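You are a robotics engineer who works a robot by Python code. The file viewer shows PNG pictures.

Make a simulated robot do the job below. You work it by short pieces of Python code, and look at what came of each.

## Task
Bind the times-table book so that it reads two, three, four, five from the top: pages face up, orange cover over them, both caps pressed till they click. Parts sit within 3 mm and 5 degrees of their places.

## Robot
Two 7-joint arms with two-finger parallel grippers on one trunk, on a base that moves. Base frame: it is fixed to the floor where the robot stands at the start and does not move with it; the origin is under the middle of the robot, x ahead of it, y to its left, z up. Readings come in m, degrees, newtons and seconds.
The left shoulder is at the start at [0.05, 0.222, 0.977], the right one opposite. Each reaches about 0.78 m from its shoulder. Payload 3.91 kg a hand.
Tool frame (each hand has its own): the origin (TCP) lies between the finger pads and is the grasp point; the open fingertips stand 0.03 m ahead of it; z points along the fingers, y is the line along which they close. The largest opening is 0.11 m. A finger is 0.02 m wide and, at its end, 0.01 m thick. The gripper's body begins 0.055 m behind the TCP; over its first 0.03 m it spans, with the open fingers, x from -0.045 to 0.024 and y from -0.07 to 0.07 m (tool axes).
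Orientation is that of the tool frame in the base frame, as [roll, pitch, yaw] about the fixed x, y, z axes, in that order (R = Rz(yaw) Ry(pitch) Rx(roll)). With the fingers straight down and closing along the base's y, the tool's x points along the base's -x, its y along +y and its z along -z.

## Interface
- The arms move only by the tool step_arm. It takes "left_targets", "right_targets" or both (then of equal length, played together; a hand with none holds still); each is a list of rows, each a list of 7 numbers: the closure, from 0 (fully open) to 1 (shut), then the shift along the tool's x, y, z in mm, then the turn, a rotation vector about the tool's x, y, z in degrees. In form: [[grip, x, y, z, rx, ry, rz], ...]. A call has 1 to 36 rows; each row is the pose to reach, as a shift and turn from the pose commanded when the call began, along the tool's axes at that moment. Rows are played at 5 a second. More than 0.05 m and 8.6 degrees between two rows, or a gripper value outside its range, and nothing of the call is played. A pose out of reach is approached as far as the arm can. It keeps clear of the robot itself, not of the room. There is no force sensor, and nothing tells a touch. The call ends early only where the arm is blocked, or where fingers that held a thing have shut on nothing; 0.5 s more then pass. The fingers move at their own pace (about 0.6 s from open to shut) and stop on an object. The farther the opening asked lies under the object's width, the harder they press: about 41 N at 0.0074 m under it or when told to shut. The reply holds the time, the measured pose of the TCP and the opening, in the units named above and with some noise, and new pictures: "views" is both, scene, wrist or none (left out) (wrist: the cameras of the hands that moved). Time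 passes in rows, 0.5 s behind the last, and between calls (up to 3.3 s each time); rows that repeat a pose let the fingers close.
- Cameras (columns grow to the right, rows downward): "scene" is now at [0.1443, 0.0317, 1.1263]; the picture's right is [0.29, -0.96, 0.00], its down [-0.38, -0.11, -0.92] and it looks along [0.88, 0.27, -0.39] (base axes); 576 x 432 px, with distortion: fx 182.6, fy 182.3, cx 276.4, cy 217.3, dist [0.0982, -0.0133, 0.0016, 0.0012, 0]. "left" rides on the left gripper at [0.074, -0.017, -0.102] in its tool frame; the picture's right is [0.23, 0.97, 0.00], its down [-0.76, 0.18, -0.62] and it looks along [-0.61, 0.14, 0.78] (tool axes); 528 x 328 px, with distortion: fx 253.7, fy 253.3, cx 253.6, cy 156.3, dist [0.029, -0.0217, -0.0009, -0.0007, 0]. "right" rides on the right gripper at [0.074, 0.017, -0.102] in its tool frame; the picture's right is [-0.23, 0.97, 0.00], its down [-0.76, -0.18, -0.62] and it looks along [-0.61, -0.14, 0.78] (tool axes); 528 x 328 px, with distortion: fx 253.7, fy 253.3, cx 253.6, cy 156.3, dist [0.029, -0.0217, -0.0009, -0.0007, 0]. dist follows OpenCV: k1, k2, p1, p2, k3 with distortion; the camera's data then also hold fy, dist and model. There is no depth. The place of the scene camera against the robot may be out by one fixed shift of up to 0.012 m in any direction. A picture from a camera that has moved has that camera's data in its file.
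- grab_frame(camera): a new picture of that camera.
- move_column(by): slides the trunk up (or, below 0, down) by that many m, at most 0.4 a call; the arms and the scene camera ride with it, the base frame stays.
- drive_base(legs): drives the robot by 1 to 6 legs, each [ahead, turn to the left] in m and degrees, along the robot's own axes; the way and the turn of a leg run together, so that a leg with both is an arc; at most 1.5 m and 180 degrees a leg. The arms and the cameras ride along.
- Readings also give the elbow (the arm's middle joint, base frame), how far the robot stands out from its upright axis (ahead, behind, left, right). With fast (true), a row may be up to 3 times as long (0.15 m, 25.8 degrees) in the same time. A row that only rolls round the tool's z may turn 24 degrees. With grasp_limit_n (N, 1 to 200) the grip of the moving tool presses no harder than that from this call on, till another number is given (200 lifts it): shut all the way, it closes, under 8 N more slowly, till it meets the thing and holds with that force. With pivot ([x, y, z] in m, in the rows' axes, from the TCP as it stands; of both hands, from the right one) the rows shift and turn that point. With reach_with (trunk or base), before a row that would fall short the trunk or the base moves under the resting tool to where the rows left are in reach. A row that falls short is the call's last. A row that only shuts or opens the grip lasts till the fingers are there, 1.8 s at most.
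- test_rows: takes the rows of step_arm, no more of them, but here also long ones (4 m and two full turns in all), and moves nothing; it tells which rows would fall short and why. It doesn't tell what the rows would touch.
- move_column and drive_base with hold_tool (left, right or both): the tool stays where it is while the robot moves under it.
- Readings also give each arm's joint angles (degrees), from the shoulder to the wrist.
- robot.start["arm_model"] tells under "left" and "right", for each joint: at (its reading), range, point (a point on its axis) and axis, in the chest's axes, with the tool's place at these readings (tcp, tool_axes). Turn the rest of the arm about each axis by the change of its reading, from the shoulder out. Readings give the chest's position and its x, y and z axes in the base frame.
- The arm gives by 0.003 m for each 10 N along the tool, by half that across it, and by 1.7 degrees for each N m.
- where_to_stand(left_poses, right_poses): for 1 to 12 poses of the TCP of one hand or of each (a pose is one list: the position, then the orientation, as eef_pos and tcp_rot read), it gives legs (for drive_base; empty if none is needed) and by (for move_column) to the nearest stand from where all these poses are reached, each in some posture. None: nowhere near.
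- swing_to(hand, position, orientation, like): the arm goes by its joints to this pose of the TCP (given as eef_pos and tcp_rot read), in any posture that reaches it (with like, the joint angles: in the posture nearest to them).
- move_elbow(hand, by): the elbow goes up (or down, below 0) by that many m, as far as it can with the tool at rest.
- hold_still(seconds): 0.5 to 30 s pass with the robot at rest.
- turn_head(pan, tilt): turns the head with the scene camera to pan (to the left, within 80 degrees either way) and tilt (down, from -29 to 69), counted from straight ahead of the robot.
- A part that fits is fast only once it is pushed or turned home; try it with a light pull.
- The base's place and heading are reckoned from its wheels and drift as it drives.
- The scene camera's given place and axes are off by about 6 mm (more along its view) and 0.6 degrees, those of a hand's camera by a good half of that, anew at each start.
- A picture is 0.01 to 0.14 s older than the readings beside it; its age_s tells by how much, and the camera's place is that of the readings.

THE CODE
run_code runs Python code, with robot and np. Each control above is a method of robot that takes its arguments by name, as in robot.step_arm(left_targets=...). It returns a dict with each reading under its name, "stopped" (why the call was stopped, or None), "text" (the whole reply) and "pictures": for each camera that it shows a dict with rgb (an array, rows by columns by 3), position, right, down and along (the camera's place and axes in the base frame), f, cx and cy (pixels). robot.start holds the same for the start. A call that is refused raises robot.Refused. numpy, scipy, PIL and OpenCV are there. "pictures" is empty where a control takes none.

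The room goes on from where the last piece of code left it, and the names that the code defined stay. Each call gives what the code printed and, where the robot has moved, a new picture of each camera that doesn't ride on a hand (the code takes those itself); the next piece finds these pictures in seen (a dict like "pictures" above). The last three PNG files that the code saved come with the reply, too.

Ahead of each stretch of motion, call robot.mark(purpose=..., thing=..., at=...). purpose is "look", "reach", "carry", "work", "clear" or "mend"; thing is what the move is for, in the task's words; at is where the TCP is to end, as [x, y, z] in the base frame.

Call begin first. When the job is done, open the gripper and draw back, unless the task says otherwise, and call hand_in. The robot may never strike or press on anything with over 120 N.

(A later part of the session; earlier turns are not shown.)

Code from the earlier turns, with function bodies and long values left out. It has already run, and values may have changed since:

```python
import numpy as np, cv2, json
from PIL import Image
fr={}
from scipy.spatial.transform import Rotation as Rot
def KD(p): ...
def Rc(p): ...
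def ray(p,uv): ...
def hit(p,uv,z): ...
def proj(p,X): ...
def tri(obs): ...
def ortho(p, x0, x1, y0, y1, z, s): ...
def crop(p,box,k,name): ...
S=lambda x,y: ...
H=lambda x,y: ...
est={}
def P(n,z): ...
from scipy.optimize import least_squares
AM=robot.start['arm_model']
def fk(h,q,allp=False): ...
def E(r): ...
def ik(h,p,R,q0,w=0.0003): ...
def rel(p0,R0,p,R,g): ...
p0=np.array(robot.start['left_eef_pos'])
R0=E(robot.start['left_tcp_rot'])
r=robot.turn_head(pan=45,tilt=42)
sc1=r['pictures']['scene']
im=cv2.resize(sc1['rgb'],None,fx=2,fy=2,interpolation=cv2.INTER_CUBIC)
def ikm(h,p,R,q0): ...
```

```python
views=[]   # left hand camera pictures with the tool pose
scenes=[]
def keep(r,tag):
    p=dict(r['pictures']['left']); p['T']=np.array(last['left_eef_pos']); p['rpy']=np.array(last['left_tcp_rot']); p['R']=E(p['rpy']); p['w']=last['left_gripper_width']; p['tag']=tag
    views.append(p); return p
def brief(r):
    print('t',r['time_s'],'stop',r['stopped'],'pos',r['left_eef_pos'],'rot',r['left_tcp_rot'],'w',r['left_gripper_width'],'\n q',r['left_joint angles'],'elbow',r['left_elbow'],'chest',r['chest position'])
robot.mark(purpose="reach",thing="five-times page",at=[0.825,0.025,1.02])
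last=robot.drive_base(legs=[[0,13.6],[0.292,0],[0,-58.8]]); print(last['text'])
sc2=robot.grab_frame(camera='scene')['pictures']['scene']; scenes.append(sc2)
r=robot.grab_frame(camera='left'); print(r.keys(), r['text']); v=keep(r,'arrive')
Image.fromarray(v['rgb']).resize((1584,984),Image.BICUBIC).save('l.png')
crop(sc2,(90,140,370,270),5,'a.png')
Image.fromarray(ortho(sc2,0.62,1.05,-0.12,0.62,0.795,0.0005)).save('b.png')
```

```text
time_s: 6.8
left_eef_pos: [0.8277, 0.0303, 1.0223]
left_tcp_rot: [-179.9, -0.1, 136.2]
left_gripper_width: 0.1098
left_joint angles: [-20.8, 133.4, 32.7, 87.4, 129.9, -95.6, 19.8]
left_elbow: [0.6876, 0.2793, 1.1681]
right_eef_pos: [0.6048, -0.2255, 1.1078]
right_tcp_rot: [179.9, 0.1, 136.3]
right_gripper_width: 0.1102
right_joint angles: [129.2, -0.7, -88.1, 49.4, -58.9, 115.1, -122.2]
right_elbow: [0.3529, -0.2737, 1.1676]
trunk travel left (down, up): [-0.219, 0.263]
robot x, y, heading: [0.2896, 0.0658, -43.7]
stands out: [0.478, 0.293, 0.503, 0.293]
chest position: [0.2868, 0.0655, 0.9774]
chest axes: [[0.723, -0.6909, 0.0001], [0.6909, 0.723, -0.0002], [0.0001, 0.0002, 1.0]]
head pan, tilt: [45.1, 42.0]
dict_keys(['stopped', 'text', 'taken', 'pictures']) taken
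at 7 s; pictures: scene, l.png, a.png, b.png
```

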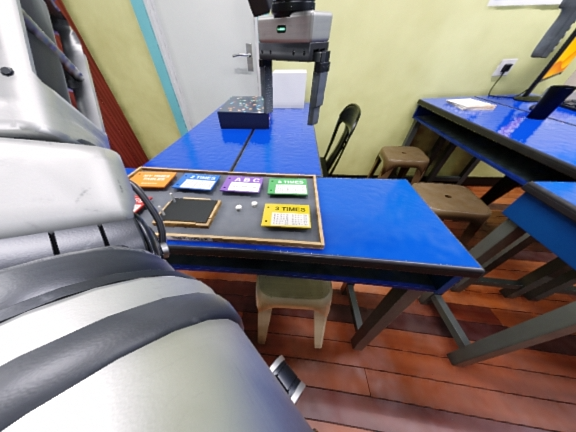

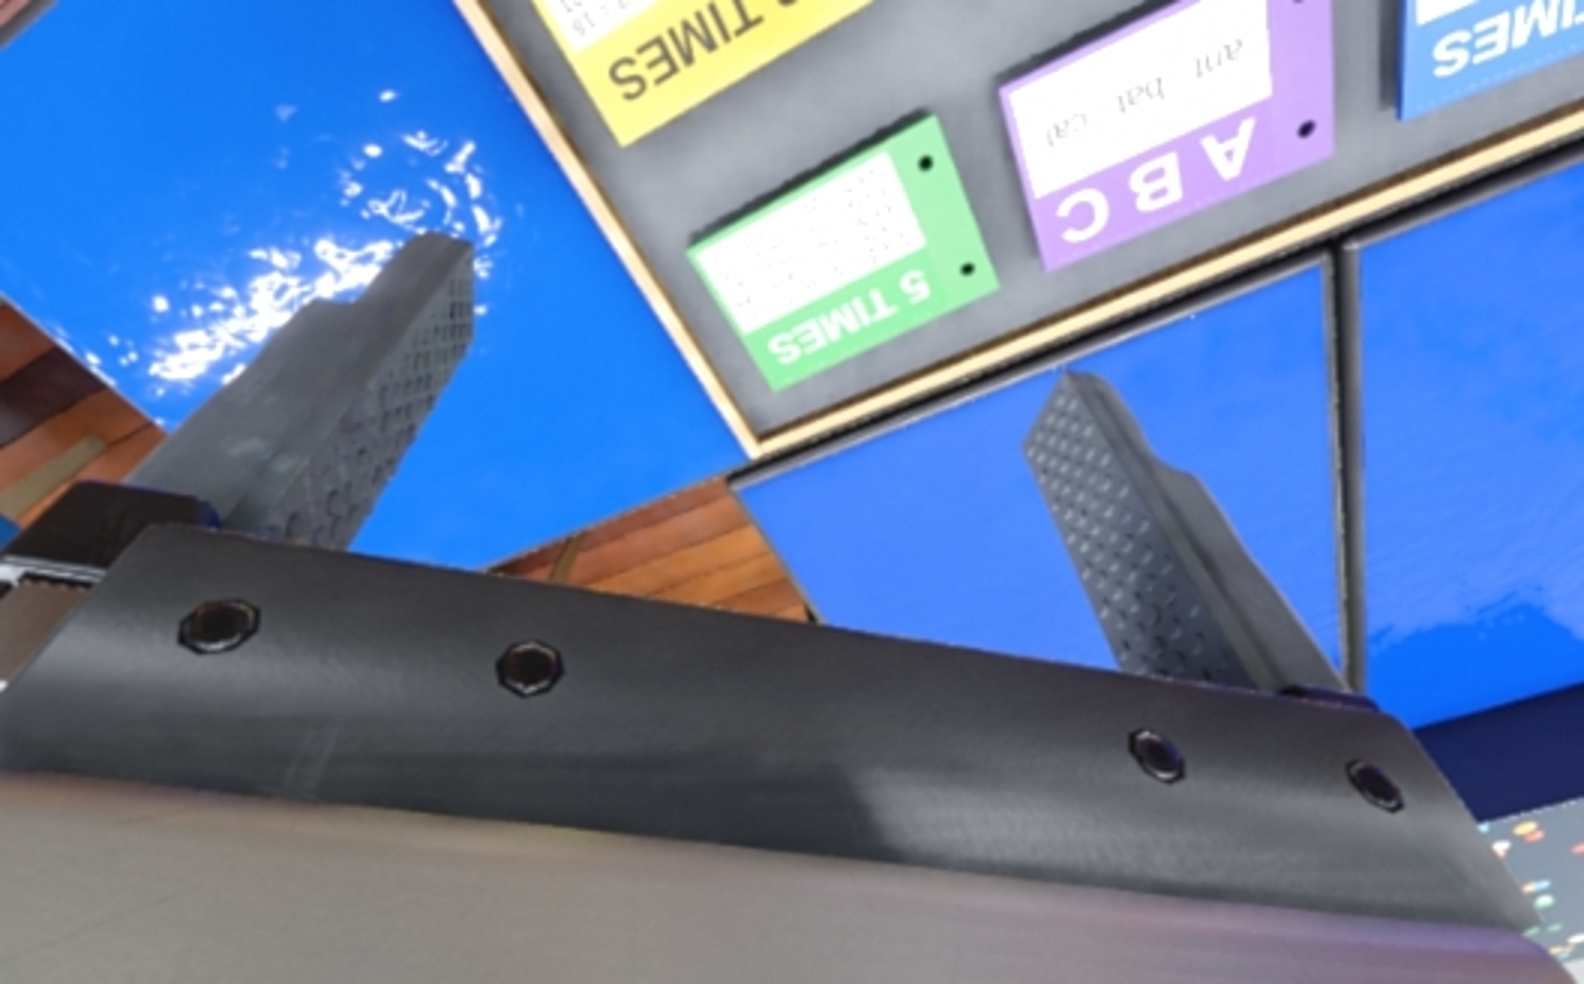

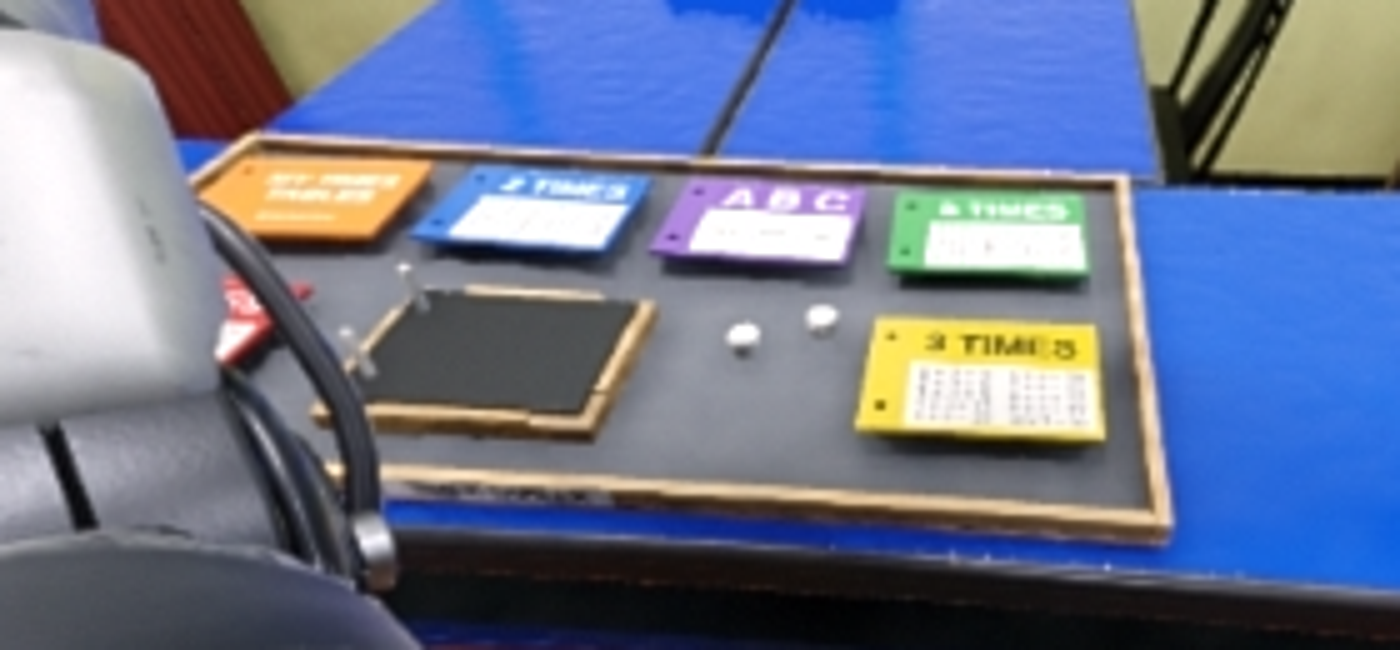

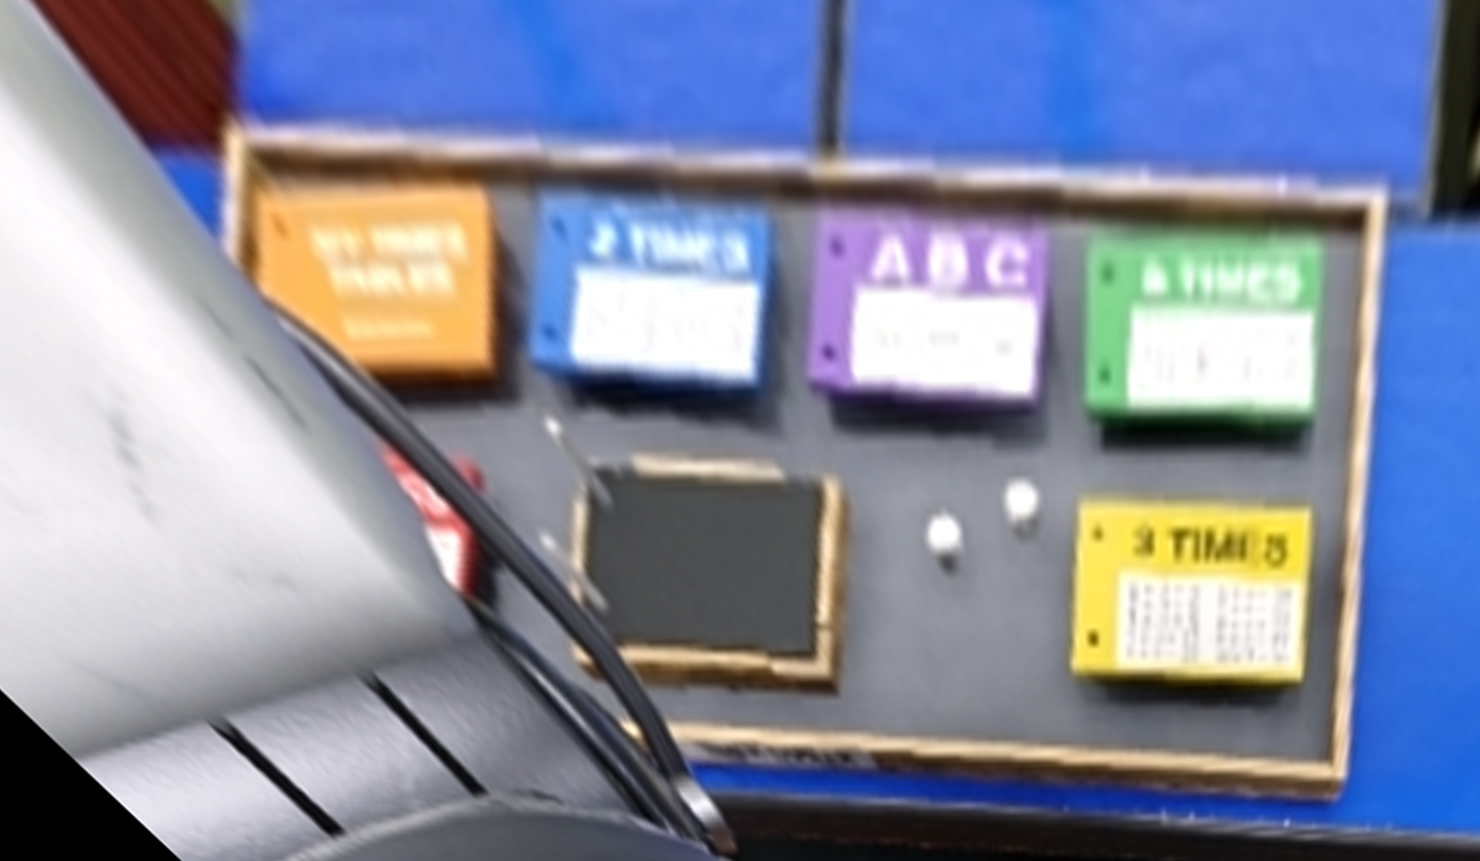

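```python
S2=lambda x,y:(90+x/5-.5,140+y/5-.5)
H3=lambda x,y:(x/3-.5,y/3-.5)
v0=views[0]
G={}
for n,a,b in [('h_far',(911,206),(967,269)),('h_near',(906,251),(925,162)),('FLc',(894,193),(1000,288)),('NL',(888,268),(934,115)),('NR',(1090,274),(688,250)),('FR',(1079,197),(777,392)),('ph_far',(698,191),(1306,129)),('yFR',(1095,322),(622,148)),('tray',(1128,174),(753,457))]:
    G[n],e=tri([(sc2,S2(*a)),(v0,H3(*b))]); print(n,G[n],e,hit(v0,H3(*b),0.795))
print({k:v for k,v in v0.items() if k!='rgb'})
print(v0['R'].T@(v0['position']-v0['T']), v0['R'].T@Rc(v0))
for i in range(4):
    p=robot.grab_frame(camera='left')['pictures']['left']; print(p['position'],p['along'],p['right'],np.abs(p['rgb'].astype(float)-v0['rgb']).mean())
```

```text
h_far [0.9447 0.0726 0.7765] [4.2, 4.2] [0.9347 0.0764 0.795 ]
h_near [0.8876 0.0739 0.7789] [4.92, 4.92] [0.8815 0.0784 0.795 ]
FLc [0.9624 0.0839 0.7759] [3.18, 3.18] [0.9513 0.0861 0.795 ]
NL [0.8726 0.0845 0.7766] [5.19, 5.19] [0.8666 0.0886 0.795 ]
NR [ 0.8692 -0.0379  0.775 ] [4.42, 4.42] [ 0.8626 -0.0274  0.795 ]
FR [ 0.96   -0.0405  0.7746] [3.52, 3.52] [ 0.9478 -0.0306  0.795 ]
ph_far [0.9561 0.2164 0.7802] [5.17, 5.17] [0.9484 0.2154 0.795 ]
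yFR [ 0.8156 -0.0349  0.7803] [4.15, 4.15] [ 0.8131 -0.0263  0.795 ]
tray [ 0.9929 -0.0765  0.7731] [4.61, 4.61] [ 0.9773 -0.0627  0.795 ]
{'position': array([0.7629, 0.0697, 1.123 ]), 'right': array([0.5096, 0.8604, 0.0013]), 'down': array([ 0.6726, -0.3993,  0.6231]), 'along': array([ 0.5366, -0.3166, -0.7822]), 'f': 253.7, 'cx': 253.6, 'cy': 156.3, 'fy': 253.3, 'dist': array([ 0.029 , -0.0217, -0.0009, -0.0007,  0.    ]), 'model': 'radial', 'age_s': 0.092, 'T': array([0.8277, 0.0303, 1.0223]), 'rpy': array([-179.9,   -0.1,  136.2]), 'R': array([[-0.7218,  0.6921, -0.0025],
       [ 0.6921,  0.7218, -0.0001],
       [ 0.0017, -0.0017, -1.    ]]), 'w': 0.1098, 'tag': 'arrive'}
[ 0.0742 -0.0166 -0.1005] [[ 0.2277 -0.7607 -0.6078]
 [ 0.9737  0.1762  0.1442]
 [-0.0026 -0.6247  0.7809]]
[0.7629 0.0697 1.123 ] [ 0.5366 -0.3166 -0.7822] [0.5096 0.8604 0.0013] 18.72514974439517
[0.7629 0.0697 1.123 ] [ 0.5366 -0.3166 -0.7822] [0.5096 0.8604 0.0013] 5.2641237065779745
[0.7629 0.0697 1.123 ] [ 0.5366 -0.3166 -0.7822] [0.5096 0.8604 0.0013] 18.52807418699187
[0.7629 0.0697 1.123 ] [ 0.5366 -0.3166 -0.7822] [0.5096 0.8604 0.0013] 1.1466782920670116
at 7 s; pictures: none, as the robot has not moved
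```

```python
from scipy.spatial.transform import Slerp
from scipy.interpolate import PchipInterpolator
cmdp=np.array(last['left_eef_pos'])+[0,0,-0.0007]; cmdR=E([180,0,136.25]); grip=0.0
def plan(wps,step=0.035,astep=7.5,g=None,nmin=1,rnd=0.03):
    """wps: [(pos,R)...]; rounded corners, eased ends"""
    Ps=[cmdp]+[np.array(w[0],float) for w in wps]; Rs=[cmdR]+[w[1] for w in wps]
    rv=[Rot.from_matrix(cmdR.T@R).as_rotvec(degrees=True) for R in Rs]
    X=np.array([np.r_[p,r] for p,r in zip(Ps,rv)])
    pts=[X[0]]
    for i in range(1,len(X)-1):
        a=min(0.5,rnd/max(np.linalg.norm(X[i,:3]-X[i-1,:3]),1e-6)); b=min(0.5,rnd/max(np.linalg.norm(X[i+1,:3]-X[i,:3]),1e-6))
        A=X[i]+a*(X[i-1]-X[i]); B=X[i]+b*(X[i+1]-X[i])
        for t in np.linspace(0,1,12): pts.append((1-t)**2*A+2*t*(1-t)*X[i]+t*t*B)
    pts.append(X[-1]); pts=np.array(pts); d=np.diff(pts,axis=0)
    c=np.r_[0,np.cumsum(np.maximum(np.linalg.norm(d[:,:3],axis=1)/step,np.linalg.norm(d[:,3:],axis=1)/astep)+1e-9)]
    n=nmin
    while True:
        w=np.minimum(1,np.minimum(np.arange(1,n+1),np.arange(n,0,-1))/2.5)
        if w.sum()>=c[-1]: break
        n+=1
    s=np.cumsum(w)/w.sum()
    Y=np.stack([np.interp(s*c[-1],c,pts[:,k]) for k in range(6)],1)
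    g1=grip if g is None else g
    return [[float(grip+(g1-grip)*min(1,1.5*t))]+[float(v) for v in cmdR.T@(y[:3]-cmdp)*1000]+[float(v) for v in y[3:]] for y,t in zip(Y,s)]
log=[]
def play(rows,**kw):
    global cmdp,cmdR,grip,last
    last=robot.step_arm(left_targets=rows,**kw)
    e=rows[-1]; cmdp=cmdp+cmdR@np.array(e[1:4])/1000; cmdR=cmdR@Rot.from_rotvec(e[4:7],degrees=True).as_matrix(); grip=e[0]
    brief(last); print(' cmd',cmdp,Rot.from_matrix(cmdR).as_euler('xyz',degrees=True).round(2),'meas-cmd mm',((last['left_eef_pos']-cmdp)*1000).round(1))
    if last['stopped'] or 'short' in last['text']: print(last['text'])
    log.append((cmdp.copy(),cmdR.copy(),last)); return last
def go(wps,limit=None,**kw):
    rows=plan(wps,**kw)
    t=robot.test_rows(left_targets=rows)['text']
    if 'every row is in reach' not in t: raise RuntimeError(t)
    return play(rows,**({} if limit is None else {'grasp_limit_n':limit}))
def avg(cam,n=4):
    ps=[robot.grab_frame(camera=cam)['pictures'][cam] for i in range(n)]
    p=dict(ps[-1]); A=np.array([q['rgb'] for q in ps],float)
    p['dark']=ps[int(np.argmin(A.mean((1,2,3))))]['rgb']; p['rgb']=A.mean(0).round().astype(np.uint8); return p
def snap(tag,save='l.png'):
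    p=keep({'pictures':{'left':avg('left')}},tag); p['cmdp']=cmdp.copy(); p['cmdR']=cmdR.copy()
    if save: Image.fromarray(p['rgb']).resize((1584,984),Image.BICUBIC).save(save)
    print('view',len(views)-1,tag,'cam in tool (reading)',(p['R'].T@(p['position']-p['T'])*1000).round(1),'(cmd)',(cmdR.T@(p['position']-cmdp)*1000).round(1))
    return p
D=lambda yaw:E([180,0,yaw])
views.clear(); v0=snap('arrive',None); sc2=avg('scene',6); scenes[0]=sc2
robot.mark(purpose="reach",thing="five-times page",at=[0.914,0.035,0.805])
go([([0.914,0.035,0.875],D(88.4))])
v1=snap('green hover')
```

```text
view 0 arrive cam in tool (reading) [  74.2  -16.6 -100.5] (cmd) [  74.1  -16.3 -101.4]
t 8.8 stop None pos [0.9166, 0.0361, 0.8767] rot [179.9, -0.3, 88.3] w 0.1098 
 q [-43.9, 126.6, 35.2, 80.3, 117.6, -81.2, -36.2] elbow [0.7371, 0.2615, 1.1024] chest [0.2868, 0.0653, 0.9774]
 cmd [0.914 0.035 0.875] [180.    0.   88.4] meas-cmd mm [2.6 1.1 1.7]
view 1 green hover cam in tool (reading) [  76.2  -17.4 -100.7] (cmd) [  76.9  -14.9 -102.8]
at 9 s; pictures: scene, l.png
```

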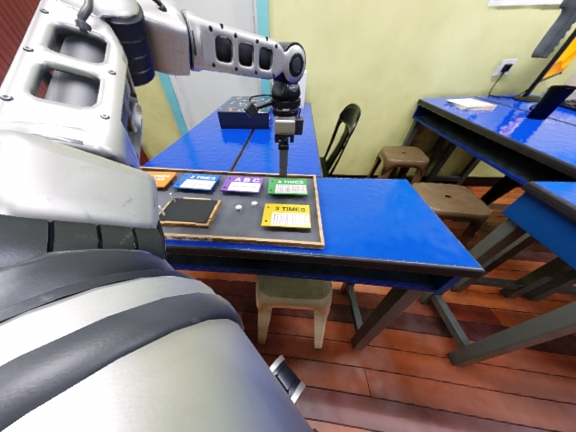

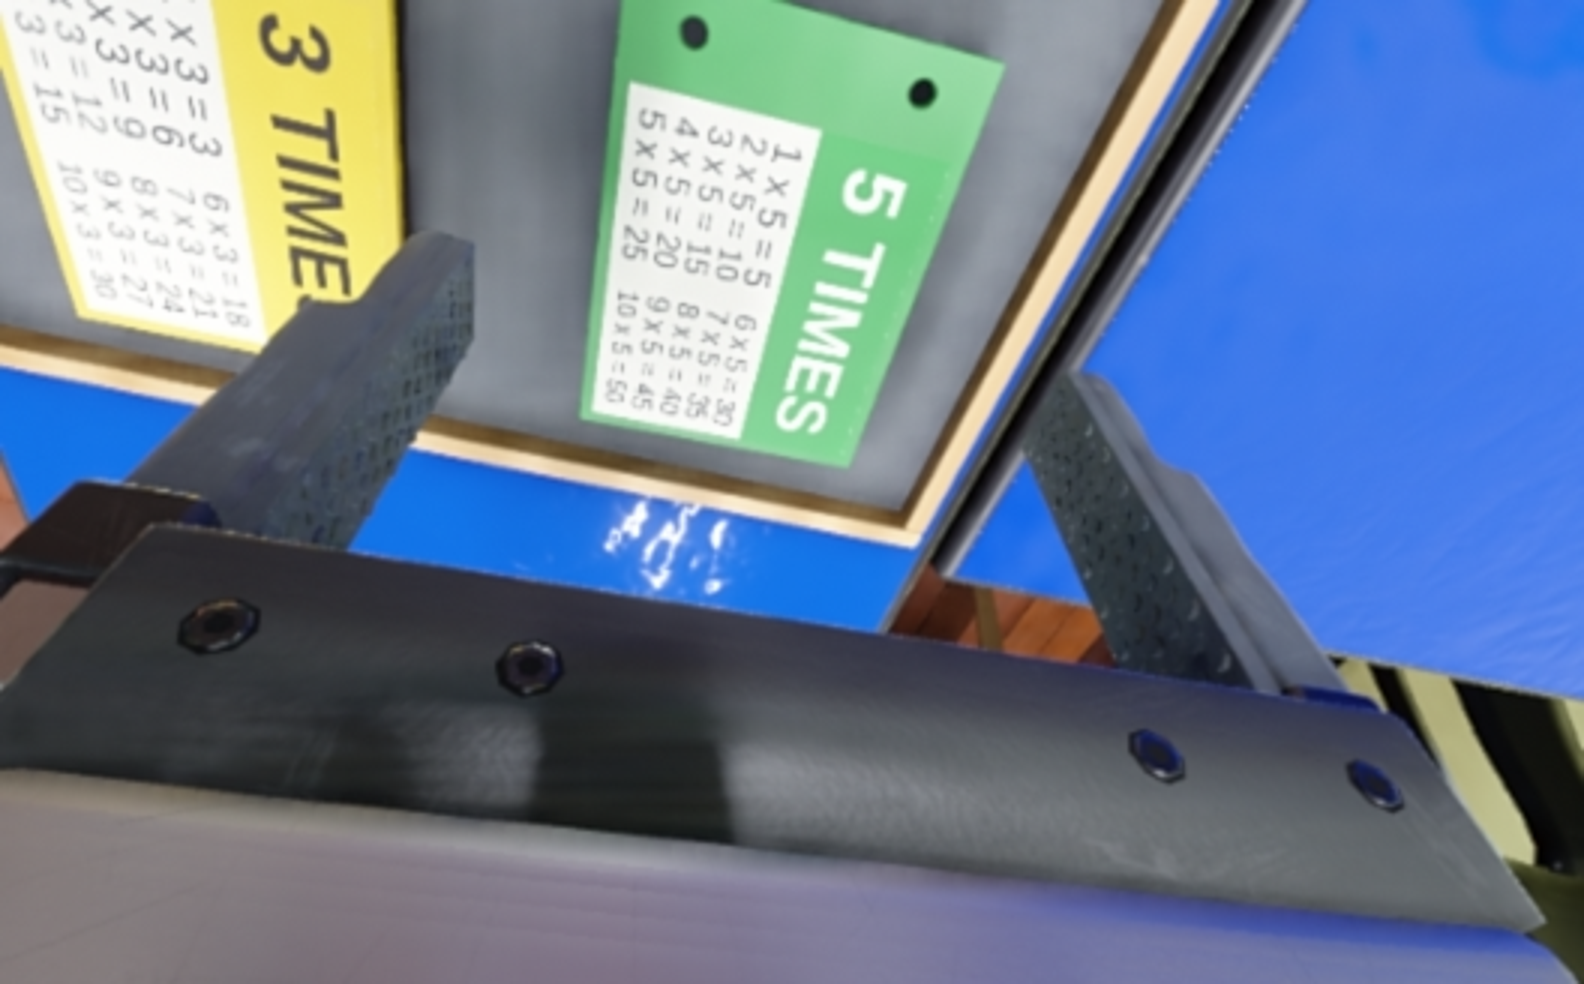

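```python
for n,a,b in [('h_far',(923,93),(967,269)),('h_near',(694,32),(925,162)),('FLc',(1006,63),(1000,288)),('NR',(581,418),(688,250)),('FR',(849,467),(777,392)),('w1',(631,82),(890,151)),('w2',(822,130),(926,247)),('w3',(741,439),(743,334)),('tray',(917,546),(753,457)),('trayin',(906,528),(758,440)),('trayfloor',(903,511),(757,435))]:
    G[n],e=tri([(v1,H3(*a)),(v0,H3(*b))]); print(n,G[n],e)
def fkw(r):
    T,Q=fk('left',r['left_joint angles']); C=np.array(r['chest axes']).T
    return np.array(r['chest position'])+C@T, C@Q
T,Q=fkw(last); print(T,Rot.from_matrix(Q).as_euler('xyz',degrees=True),Q.T@(v1['position']-T))
Rtc=E([180,0,180]).T@Rc(fr['left']); print(Rtc)
for v in views:
    print(Rot.from_matrix(Rc(v)@Rtc.T).as_euler('xyz',degrees=True),v['rpy'],v['position']-Rc(v)@Rtc.T@[0.074,-0.017,-0.102],v['T'])
crop(v0,(220,20,370,140),10,'a.png')
crop(v1,(100,50,400,190),5,'b.png')
```

```text
h_far [0.9507 0.0765 0.7653] [0.65, 0.65]
h_near [0.892  0.0788 0.7667] [0.48, 0.48]
FLc [0.9686 0.087  0.7656] [0.72, 0.72]
NR [ 0.8707 -0.0353  0.7721] [1.45, 1.45]
FR [ 0.9614 -0.038   0.7729] [1.11, 1.11]
w1 [0.8783 0.0666 0.7718] [1.16, 1.16]
w2 [0.9272 0.0639 0.7704] [0.27, 0.27]
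w3 [ 0.9238 -0.0369  0.7682] [0.99, 0.99]
tray [ 0.9987 -0.0756  0.7654] [1.79, 1.79]
trayin [ 0.9912 -0.0675  0.7643] [2.73, 2.73]
trayfloor [ 0.9936 -0.0699  0.7527] [1.49, 1.49]
[0.9155 0.0369 0.8745] [179.8841  -0.408   88.1397] [ 0.0756 -0.0165 -0.1028]
[[ 0.2276 -0.7613 -0.6071]
 [ 0.9738  0.1779  0.142 ]
 [-0.0001 -0.6235  0.7818]]
[179.9401  -0.048  136.2098] [-179.9   -0.1  136.2] [0.8281 0.0309 1.021 ] [0.8277 0.0303 1.0223]
[179.8437  -0.3474  88.0529] [179.9  -0.3  88.3] [0.9161 0.0384 0.8754] [0.9166 0.0361 0.8767]
at 9 s; pictures: a.png, b.png
```

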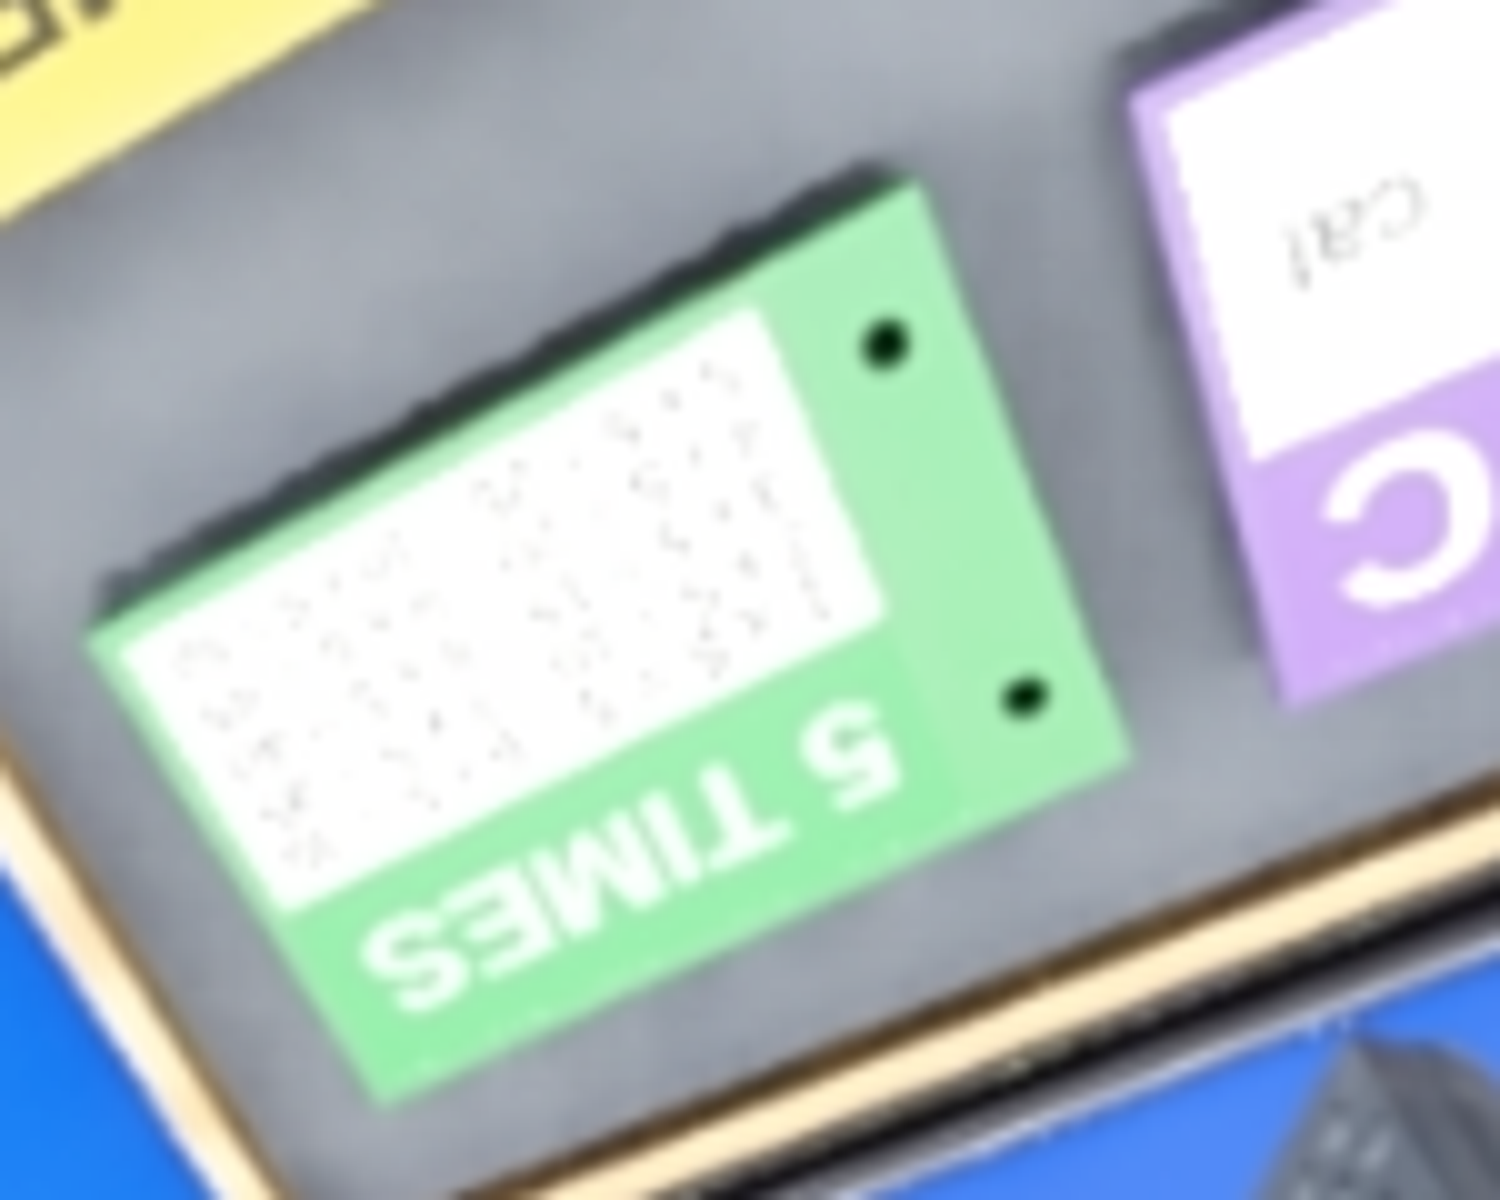

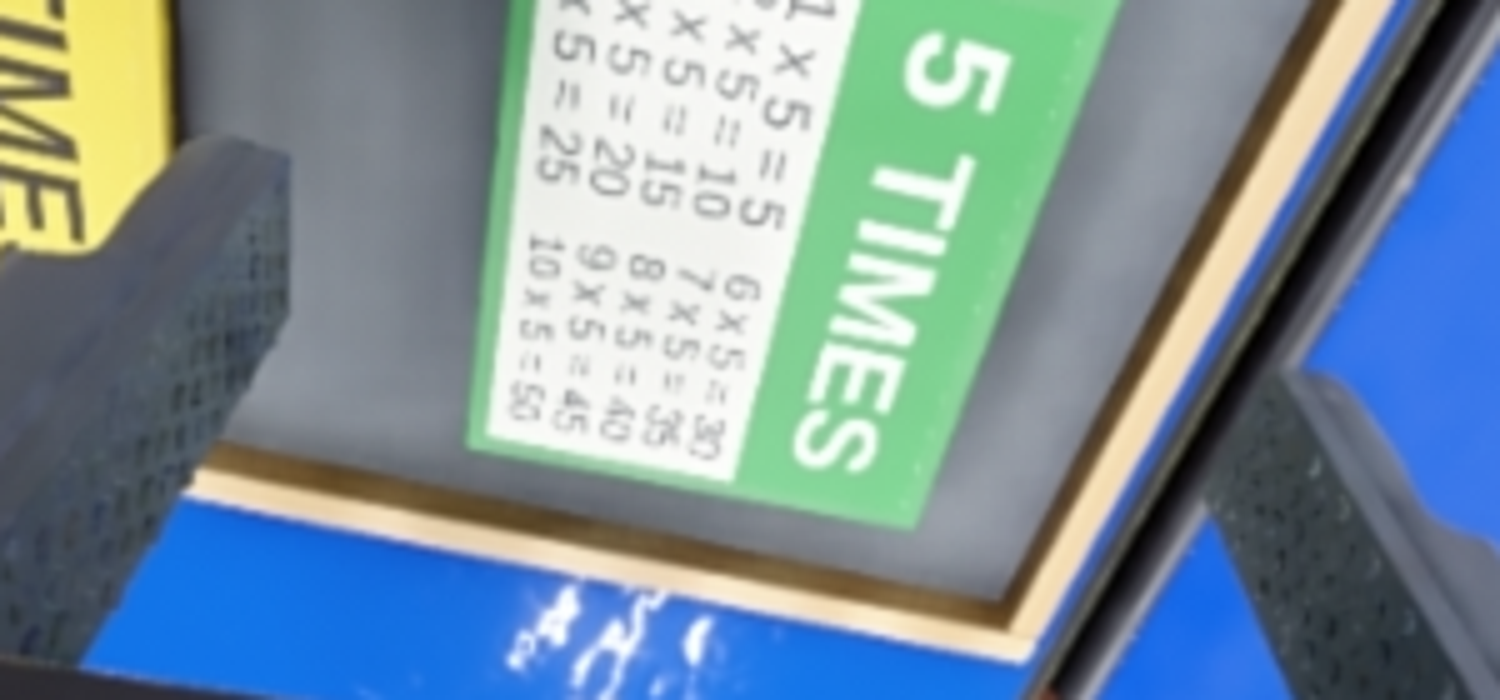

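```python
ptc=np.array([0.074,-0.0173,-0.102])
def toolcam(v,m=np.zeros(6)):
    p=dict(v); R=Rot.from_rotvec(m[3:]).as_matrix()@Rtc
    p['position']=ptc+m[:3]; p['right'],p['down'],p['along']=R.T; return p
def over(p,box,k,lines=(),pts=(),name='a.png',gam=1.0):
    a=(255*(p['rgb']/255.)**gam).astype(np.uint8)
    im=np.array(Image.fromarray(a).crop(box).resize(((box[2]-box[0])*k,(box[3]-box[1])*k),Image.BICUBIC))
    f=lambda X:((proj(p,X)+0.5-box[:2])*k-0.5)
    for L in lines: cv2.polylines(im,[np.round(f(L)*16).astype(np.int32)],False,(255,0,255),1,cv2.LINE_AA,4)
    for X in pts:
        u=f(X)[0]; cv2.drawMarker(im,(int(round(u[0])),int(round(u[1]))),(255,0,0),0,9,1)
    if name: Image.fromarray(im).save(name)
    return im
tc=toolcam(v1)
Ls=[[(0.01,s*0.0549,-0.03),(0.01,s*0.0549,0.03),(-0.01,s*0.0549,0.03),(-0.01,s*0.0549,-0.03)] for s in (-1,1)]
ims=[]
for v in (v0,v1):
    tc=toolcam(v)
    ims.append(np.hstack([over(tc,(110,65,180,135),10,Ls,name=None,gam=0.7),over(tc,(325,110,395,180),10,Ls,name=None,gam=0.7)]))
Image.fromarray(np.vstack(ims)).save('a.png')
ims=[over(tc,(x-18,y-15,x+18,y+15),10,name=None,gam=0.6) for x,y in [(73,208),(176,222),(385,251),(458,261)]]
Image.fromarray(np.hstack(ims)).save('b.png')
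for uv in [(219,626),(530,667),(1157,755),(1375,785)]:
    o,d=ray(tc,H3(*uv)); print(o+d*(0.015-o[0])/d[0])
```

```text
[ 0.015  -0.0499 -0.0601]
[ 0.015  -0.0246 -0.06  ]
[ 0.015   0.0369 -0.0601]
[ 0.015   0.0621 -0.0601]
at 9 s; pictures: a.png, b.png
```

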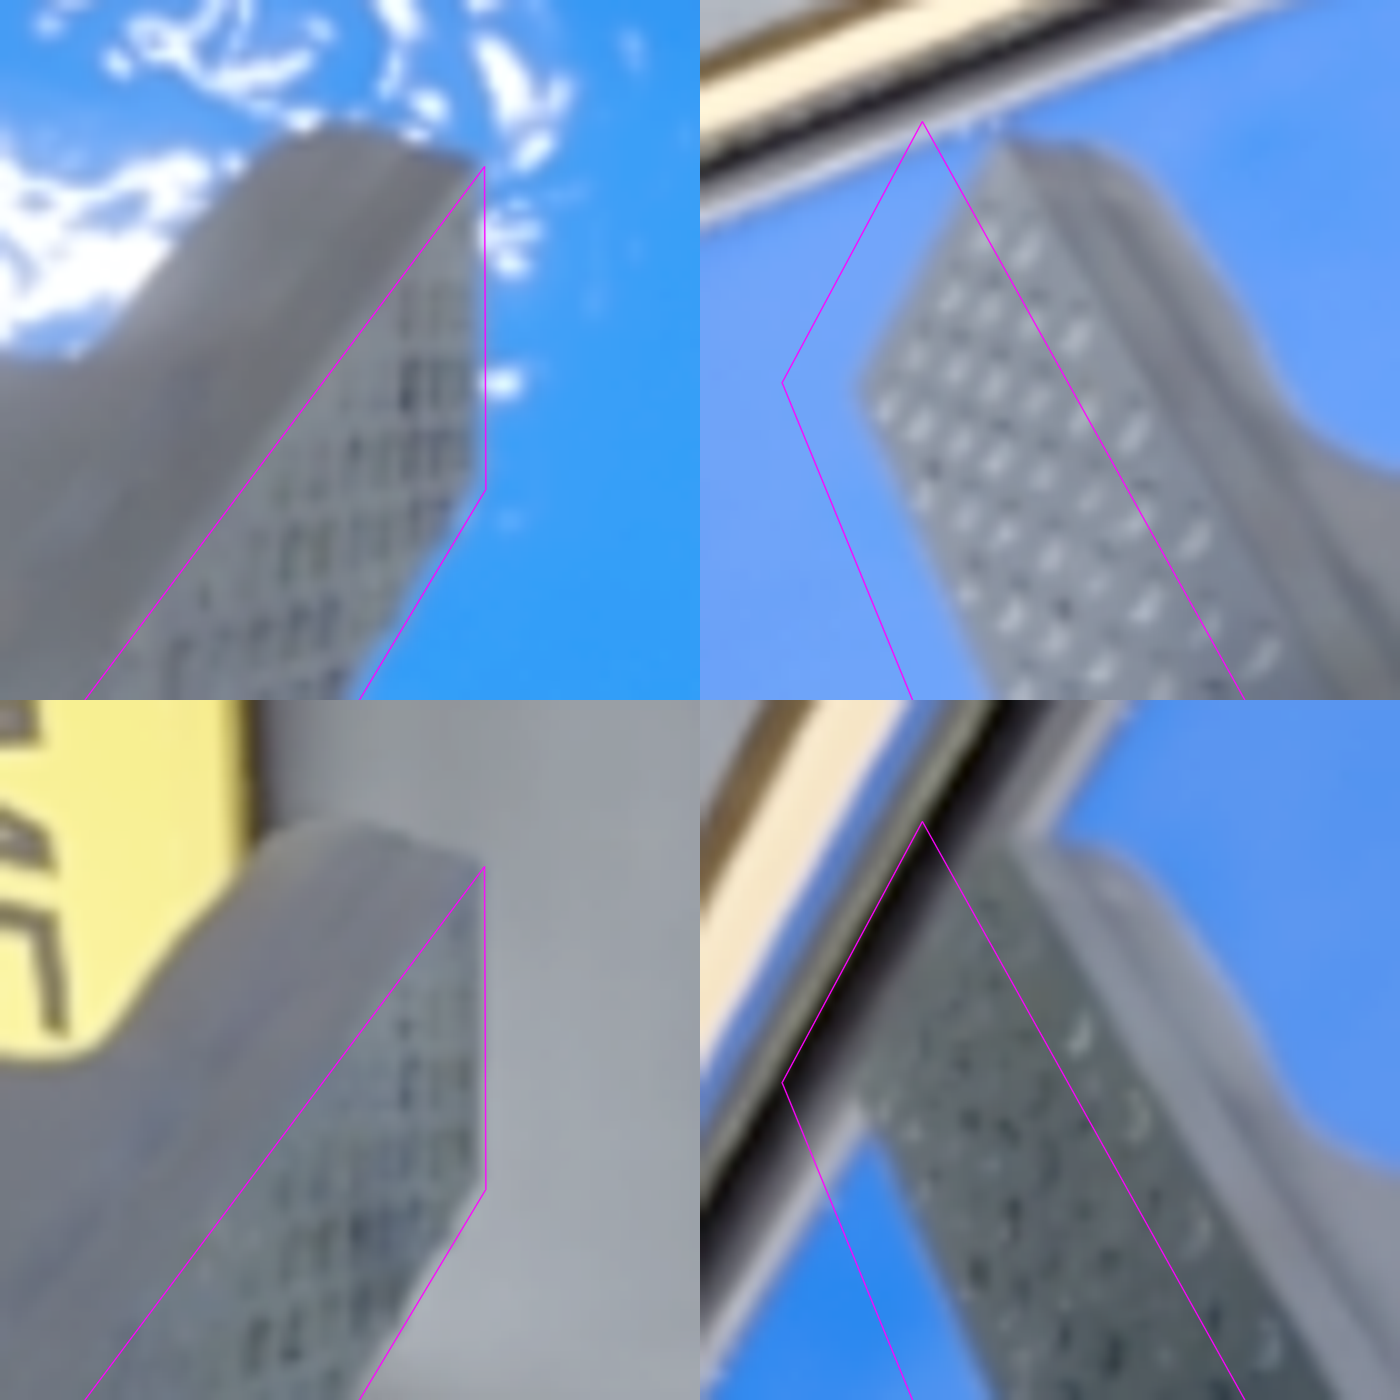

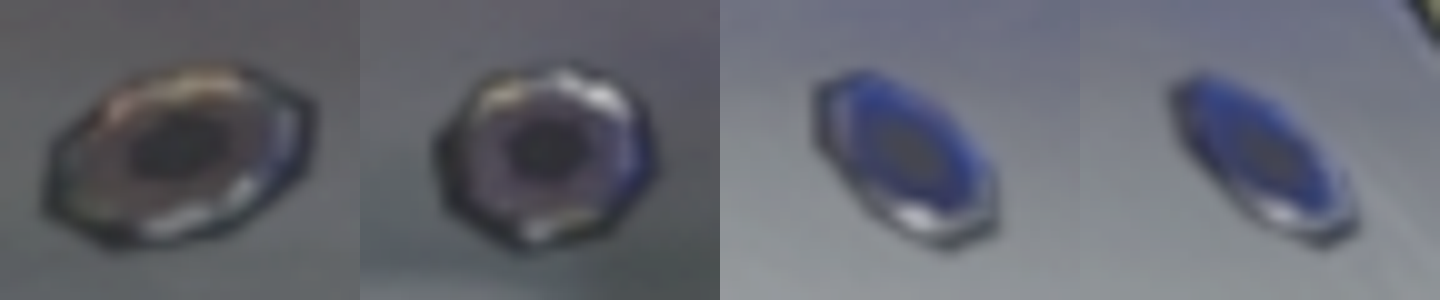

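```python
from scipy.ndimage import map_coordinates, gaussian_filter1d
def norm_pts(p,uv):
    K,Dd=KD(p); n=cv2.undistortPointsIter(np.array(uv,float).reshape(-1,1,2),K,Dd,None,None,(3,50,1e-10))[:,0]
    return np.c_[n,np.ones(len(n))]
def sample(img,uv): return np.stack([map_coordinates(img[...,c].astype(float),[uv[...,1],uv[...,0]],order=1,mode='nearest') for c in range(3)],-1)
def edges(p,X,Xn,w,rng=3.0,mask=None,thr=3):
    """X points on the model edge, Xn the same points moved outward; finds the fall of the channel mix w going outward"""
    u=proj(p,X); t=np.gradient(u,axis=0); n=np.c_[-t[:,1],t[:,0]]; n/=np.linalg.norm(n,axis=1)[:,None]
    n*=np.sign(((proj(p,Xn)-u)*n).sum(1))[:,None]
    s=np.arange(-rng-2,rng+2.01,0.1); U=u[:,None]+s[None,:,None]*n[:,None]
    I=sample(p['rgb'],U)@np.array(w,float); g=-gaussian_filter1d(I,5,axis=1,order=1)*10
    out=[]; Hh,Ww=p['rgb'].shape[:2]
    for i in range(len(u)):
        if U[i].min()<0 or U[i,:,0].max()>Ww-1 or U[i,:,1].max()>Hh-1: continue
        if mask is not None and mask[U[i,:,1].round().astype(int),U[i,:,0].round().astype(int)].any(): continue
        k=20+np.argmax(g[i,20:-20])
        if g[i,k]<thr or k in (20,len(s)-21): continue
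        ww=np.clip(g[i,k-15:k+16]-0.4*g[i,k],0,None); out.append(u[i]+n[i]*(ww@s[k-15:k+16])/ww.sum())
    return np.array(out).reshape(-1,2)
def seg(p,A,B,out,w,n=20,**kw):
    X=np.linspace(A,B,n); return edges(p,X,X+np.array(out)*0.001,w,**kw)
def toolpose(v):
    R=Rc(v)@Rtc.T; return v['position']-R@ptc,R
mount=np.array([-0.004,-0.001,0.005,0,0,0])
def cal(v,m=None):
    m=mount if m is None else m
    T,R=toolpose(v); d=v.get('d',np.zeros(6)); T=T+d[:3]; R=cv2.Rodrigues(d[3:])[0]@R
    p=dict(v); p['position']=T+R@(ptc+m[:3]); p['right'],p['down'],p['along']=(R@cv2.Rodrigues(m[3:])[0]@Rtc).T; p['Tt']=T;p['Rt']=R; return p
def r_line(o,R,N,A,B):
    n=np.cross(R.T@(A-o),R.T@(B-o)); return (N@n)/np.hypot(n[0],n[1])*253.5
def r_pt(o,R,N,X):
    Y=(np.atleast_2d(X)-o)@R; return ((Y[:,:2]/Y[:,2:]-N[:,:2])*253.5).ravel()
tc=toolcam(v0,mount); FE=[]
for s in (-1,1):
    y=s*0.0549
    for A,B,o in [((0.008,y,0.03),(-0.008,y,0.03),(0,0,1)),((-0.01,y,0.027),(-0.01,y,-0.02),(-1,0,0))]:
        e=seg(tc,A,B,o,(0,0,-1),n=14); FE.append((norm_pts(v0,e),np.array(A),np.array(B))); print(len(e))
SCR=norm_pts(v0,[(55+17.8-.5,193+14.8-.5),(158+18.7-.5,207+15.0-.5),(367+19.0-.5,236+15.3-.5),(440+18.8-.5,246+15.7-.5)])
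TIP=norm_pts(v0,[(157.3,80.3),(354.5,123.0)])
def r_grip(m,g):
    o=ptc+m[:3];R=cv2.Rodrigues(m[3:])[0]@Rtc
    r=[r_line(o,R,N,A+[0,np.sign(A[1])*g[4],g[5]],B+[0,np.sign(A[1])*g[4],g[5]])/1.0 for N,A,B in FE]
    r.append(r_pt(o,R,SCR,np.array([[g[0],y,g[1]] for y in (-g[3],-g[2],g[2],g[3])]))/0.25)
    r.append(r_pt(o,R,TIP,np.array([[0.01,s*(0.0549+g[4]),0.03+g[5]] for s in (-1,1)]))/0.7)
    r.append([(g[0]-0.0235)/0.002,g[4]/0.0003,g[5]/0.0005]); r.append(m[:3]/0.004); r.append(m[3:]/0.006)
    return np.concatenate(r)
s=least_squares(lambda x:r_grip(x[:6],x[6:]),np.r_[mount,0.024,-0.064,0.024,0.044,0,0],x_scale=1e-3)
print(s.x[:3]*1000,np.degrees(s.x[3:6]),s.x[6:]*1000); print(s.fun.round(1)); print(np.sqrt(np.diag(np.linalg.inv(s.jac.T@s.jac)))*1000)
mount=s.x[:6].copy(); gpar=s.x[6:].copy()
for n,a,b in [('h_far',(923,93),(967,269)),('h_near',(694,32),(925,162)),('FLc',(1006,63),(1000,288)),('NR',(581,418),(685,252)),('FR',(849,467),(775,393)),('w1',(631,82),(887,152)),('w2',(822,130),(926,244)),('w3',(741,439),(745,334)),('tray',(917,546),(753,457)),('trayfloor',(901,510),(757,430))]:
    G[n],e=tri([(cal(v1),H3(*a)),(cal(v0),H3(*b))]); print(n,G[n],e)
```

```text
14
14
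14
14
[-3.8771 -1.5262  4.8819] [ 0.0098  0.2118 -0.071 ] [ 23.1519 -63.3425  24.6275  44.9053   0.3302  -0.0763]
[ 0.  -0.  -0.1  0.  -0.4 -0.1  0.   0.  -0.   0.   0.1  0.1  0.1  0.2  0.5 -0.1  0.4  0.2  0.4  0.4  0.1  0.3 -0.4  0.1 -0.2 -0.   0.1 -0.1 -0.5  0.1  0.3
  0.2  0.2  0.3  0.3  0.3  0.2  0.2  0.3  0.3  0.3  0.2 -0.3 -0.5 -0.6 -0.3 -0.4 -0.2 -0.4 -0.3 -0.4 -0.5 -0.2 -0.4  0.1 -0.3  0.1  0.2 -0.1 -0.  -0.2  0.4
  0.3 -0.6 -0.  -1.4  0.5 -1.3 -0.2  1.1 -0.2 -1.  -0.4  1.2  0.   0.6 -0.2]
[0.6752 0.3363 0.8949 1.3465 4.7931 1.7835 0.5799 0.7861 0.2697 0.4704 0.2812 0.4963]
h_far [0.9481 0.0741 0.7657] [0.18, 0.18]
h_near [0.8907 0.0762 0.7666] [0.13, 0.13]
FLc [0.9654 0.0844 0.7665] [0.24, 0.24]
NR [ 0.8702 -0.0384  0.7683] [0.16, 0.16]
FR [ 0.9604 -0.0409  0.7687] [0.11, 0.11]
w1 [0.8774 0.0634 0.7694] [0.25, 0.25]
w2 [0.9252 0.0617 0.7683] [0.39, 0.39]
w3 [ 0.9222 -0.0367  0.768 ] [0.36, 0.36]
tray [ 0.9967 -0.0765  0.7627] [1.03, 1.03]
trayfloor [ 0.9895 -0.0694  0.7505] [1.84, 1.84]
at 9 s; pictures: none, as the robot has not moved
```

```python
PM=dict(W=0.090,e=0.011,f=-0.1145,hs=0.0572,hr=0.003,pu0=-0.012,pu1=-0.1115,pv0=-0.042,pv1=0.007)
def gmask(v):
    m=np.zeros((328,528),np.uint8); cv2.fillPoly(m,[np.array([(0,165),(25,155),(75,158),(80,172),(460,228),(528,300),(528,328),(0,328)])],1)
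    tc=toolcam(v,mount)
    for s in (-1,1):
        y=v['w']/2
        for z0,z1,t,hw in [(0.031,0.0,0.012,0.011),(0.002,-0.055,0.02,0.013)]:
            c=np.array([(x,s*yy,z) for x in (-hw,hw) for yy in (y,y+t) for z in (z0,z1)])
            cv2.fillConvexPoly(m,cv2.convexHull(proj(tc,c).round().astype(np.int32)),1)
    return m>0
def pageX(pose,u,v,dz=0):
    # pose: x,y,z,yaw(rad)[,tilt about u, tilt about v]
    R=D(np.degrees(pose[3]))
    if len(pose)>4: R=R@cv2.Rodrigues(np.array([pose[4],pose[5],0.]))[0]
    u,v=np.broadcast_arrays(np.array(u,float),np.array(v,float))
    return np.array(pose[:3])+u[...,None]*R[:,0]+v[...,None]*R[:,1]+dz*R[:,2]
def plines(M):
    W=M['W']/2
    return dict(spine=((M['e'],-W),(M['e'],W),(1,0)),fore=((M['f'],-W),(M['f'],W),(-1,0)),near=((M['e'],-W),(M['f'],-W),(0,-1)),far=((M['e'],W),(M['f'],W),(0,1)),
      p0=((M['pu0'],M['pv0']),(M['pu0'],M['pv1']),(1,0)),p1=((M['pu1'],M['pv0']),(M['pu1'],M['pv1']),(-1,0)),p2=((M['pu0'],M['pv0']),(M['pu1'],M['pv0']),(0,-1)),p3=((M['pu0'],M['pv1']),(M['pu1'],M['pv1']),(0,1)))
LUM=(0.3,0.59,0.11)
def page_obs(v,pose,names,wo=LUM,rng=2.0,holes=True):
    p=cal(v); m=gmask(v); O={}
    for n,(A,B,o) in plines(PM).items():
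        if n not in names: continue
        A=np.array(A);B=np.array(B);t=np.linspace(0.05,0.95,24)[:,None];Q=A+(B-A)*t;Qn=Q+np.array(o)*0.001
        e=edges(p,pageX(pose,*Q.T),pageX(pose,*Qn.T),LUM if n[0]=='p' else wo,rng=rng,mask=m)
        if len(e)>3: O[n]=norm_pts(v,e)
    if holes:
      for s in (-1,1):
        a=np.linspace(0,2*np.pi,20,endpoint=False); c=lambda r:pageX(pose,r*np.cos(a),s*PM['hs']/2+r*np.sin(a))
        e=edges(p,c(PM['hr']),c(PM['hr']-0.001),wo,rng=rng,mask=m)
        if len(e)>5: O['h%d'%s]=norm_pts(v,e)
    return O
def r_page(p,O,pose,M,split=False):
    o=p['position'];R=np.array([p['right'],p['down'],p['along']]).T; r={}; L=plines(M)
    F=pageX(pose,[0,1,0],[0,0,1]); c=F[0];U=F[1]-c;V=F[2]-c;nz=np.cross(U,V)
    for n,N in O.items():
        if n[0]=='h':
            d=N@R.T; t=((c-o)@nz)/(d@nz); X=o+d*t[:,None]-c
            r[n]=(np.hypot(X@U,X@V-int(n[1:])*M['hs']/2)-M['hr'])*253.5/t
        else:
            A,B,_=L[n]; r[n]=r_line(o,R,N,c+A[0]*U+A[1]*V,c+B[0]*U+B[1]*V)
    return r if split else np.concatenate(list(r.values()))
def page_draw(pose):
    a=np.linspace(0,2*np.pi,25)
    return [pageX(pose,*np.linspace(A,B,8).T) for A,B,o in plines(PM).values()]+[pageX(pose,PM['hr']*np.cos(a),s*PM['hs']/2+PM['hr']*np.sin(a)) for s in (-1,1)]
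pg=np.array([0.919,0.075,0.767,np.radians(88.2)])
keys=list(PM)
for it in range(3):
    O0=page_obs(v0,pg,['spine','fore','far','p0','p1','p2','p3']); O1=page_obs(v1,pg,['spine','fore','far','near','p0','p1','p2','p3'])
    def f(x):
        m=x[:6];M=dict(zip(keys,x[16:25]))
        return np.r_[r_grip(m,x[6:12]),r_page(cal(v0,m),O0,x[12:16],M)/0.7,r_page(cal(v1,m),O1,x[12:16],M)/0.5]
    s=least_squares(f,np.r_[mount,gpar,pg,[PM[k] for k in keys]],x_scale=1e-3,loss='soft_l1')
    x=s.x; mount=x[:6].copy();gpar=x[6:12].copy();pg=x[12:16].copy();PM=dict(zip(keys,x[16:25]))
    print(mount[:3]*1000,np.degrees(mount[3:]),pg[:3],np.degrees(pg[3]),{k:round(v*1000,2) for k,v in PM.items()})
for v,O in((v0,O0),(v1,O1)): print({k:(len(r),round(r.mean(),2),round(r.std(),2)) for k,r in r_page(cal(v),O,pg,PM,True).items()})
over(cal(v1),(180,0,350,165),7,page_draw(pg),name='a.png'); over(cal(v0),(220,20,370,140),9,page_draw(pg),name='b.png')
over(sc2,(250,165,330,235),14,page_draw(pg),name='c.png');
```

```text
[-3.9994 -1.5444  5.441 ] [-0.0099  0.0729 -0.1032] [0.9191 0.0749 0.7697] 87.99974713508398 {'W': np.float64(89.99), 'e': np.float64(10.52), 'f': np.float64(-114.32), 'hs': np.float64(56.14), 'hr': np.float64(3.2), 'pu0': np.float64(-13.0), 'pu1': np.float64(-111.52), 'pv0': np.float64(-41.34), 'pv1': np.float64(6.68)}
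[-3.4178 -1.6318  4.695 ] [-0.0036  0.0401 -0.0903] [0.9191 0.0751 0.7695] 88.03610839690984 {'W': np.float64(90.48), 'e': np.float64(10.55), 'f': np.float64(-115.15), 'hs': np.float64(56.42), 'hr': np.float64(3.21), 'pu0': np.float64(-13.51), 'pu1': np.float64(-112.3), 'pv0': np.float64(-41.58), 'pv1': np.float64(6.73)}
[-2.9613 -1.7374  3.9181] [-0.001   0.0553 -0.0894] [0.9191 0.0754 0.7689] 88.03678792660932 {'W': np.float64(91.05), 'e': np.float64(10.62), 'f': np.float64(-115.81), 'hs': np.float64(56.76), 'hr': np.float64(3.23), 'pu0': np.float64(-13.59), 'pu1': np.float64(-113.17), 'pv0': np.float64(-41.84), 'pv1': np.float64(6.78)}
{'spine': (24, np.float64(0.08), np.float64(0.07)), 'fore': (24, np.float64(-0.49), np.float64(0.29)), 'far': (24, np.float64(0.19), np.float64(0.05)), 'p0': (24, np.float64(-0.34), np.float64(0.09)), 'p1': (24, np.float64(1.04), np.float64(0.26)), 'p3': (24, np.float64(-0.28), np.float64(0.08)), 'h-1': (20, np.float64(-0.35), np.float64(0.12)), 'h1': (20, np.float64(-0.34), np.float64(0.18))}
{'spine': (12, np.float64(-0.04), np.float64(0.09)), 'fore': (24, np.float64(0.16), np.float64(0.1)), 'near': (23, np.float64(0.0), np.float64(0.12)), 'far': (24, np.float64(-0.04), np.float64(0.09)), 'p0': (24, np.float64(0.08), np.float64(0.05)), 'p1': (19, np.float64(-0.36), np.float64(0.12)), 'p2': (24, np.float64(0.0), np.float64(0.07)), 'p3': (24, np.float64(0.07), np.float64(0.08)), 'h-1': (20, np.float64(0.14), np.float64(0.1)), 'h1': (20, np.float64(0.02), np.float64(0.09))}
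at 9 s; pictures: a.png, b.png, c.png
```

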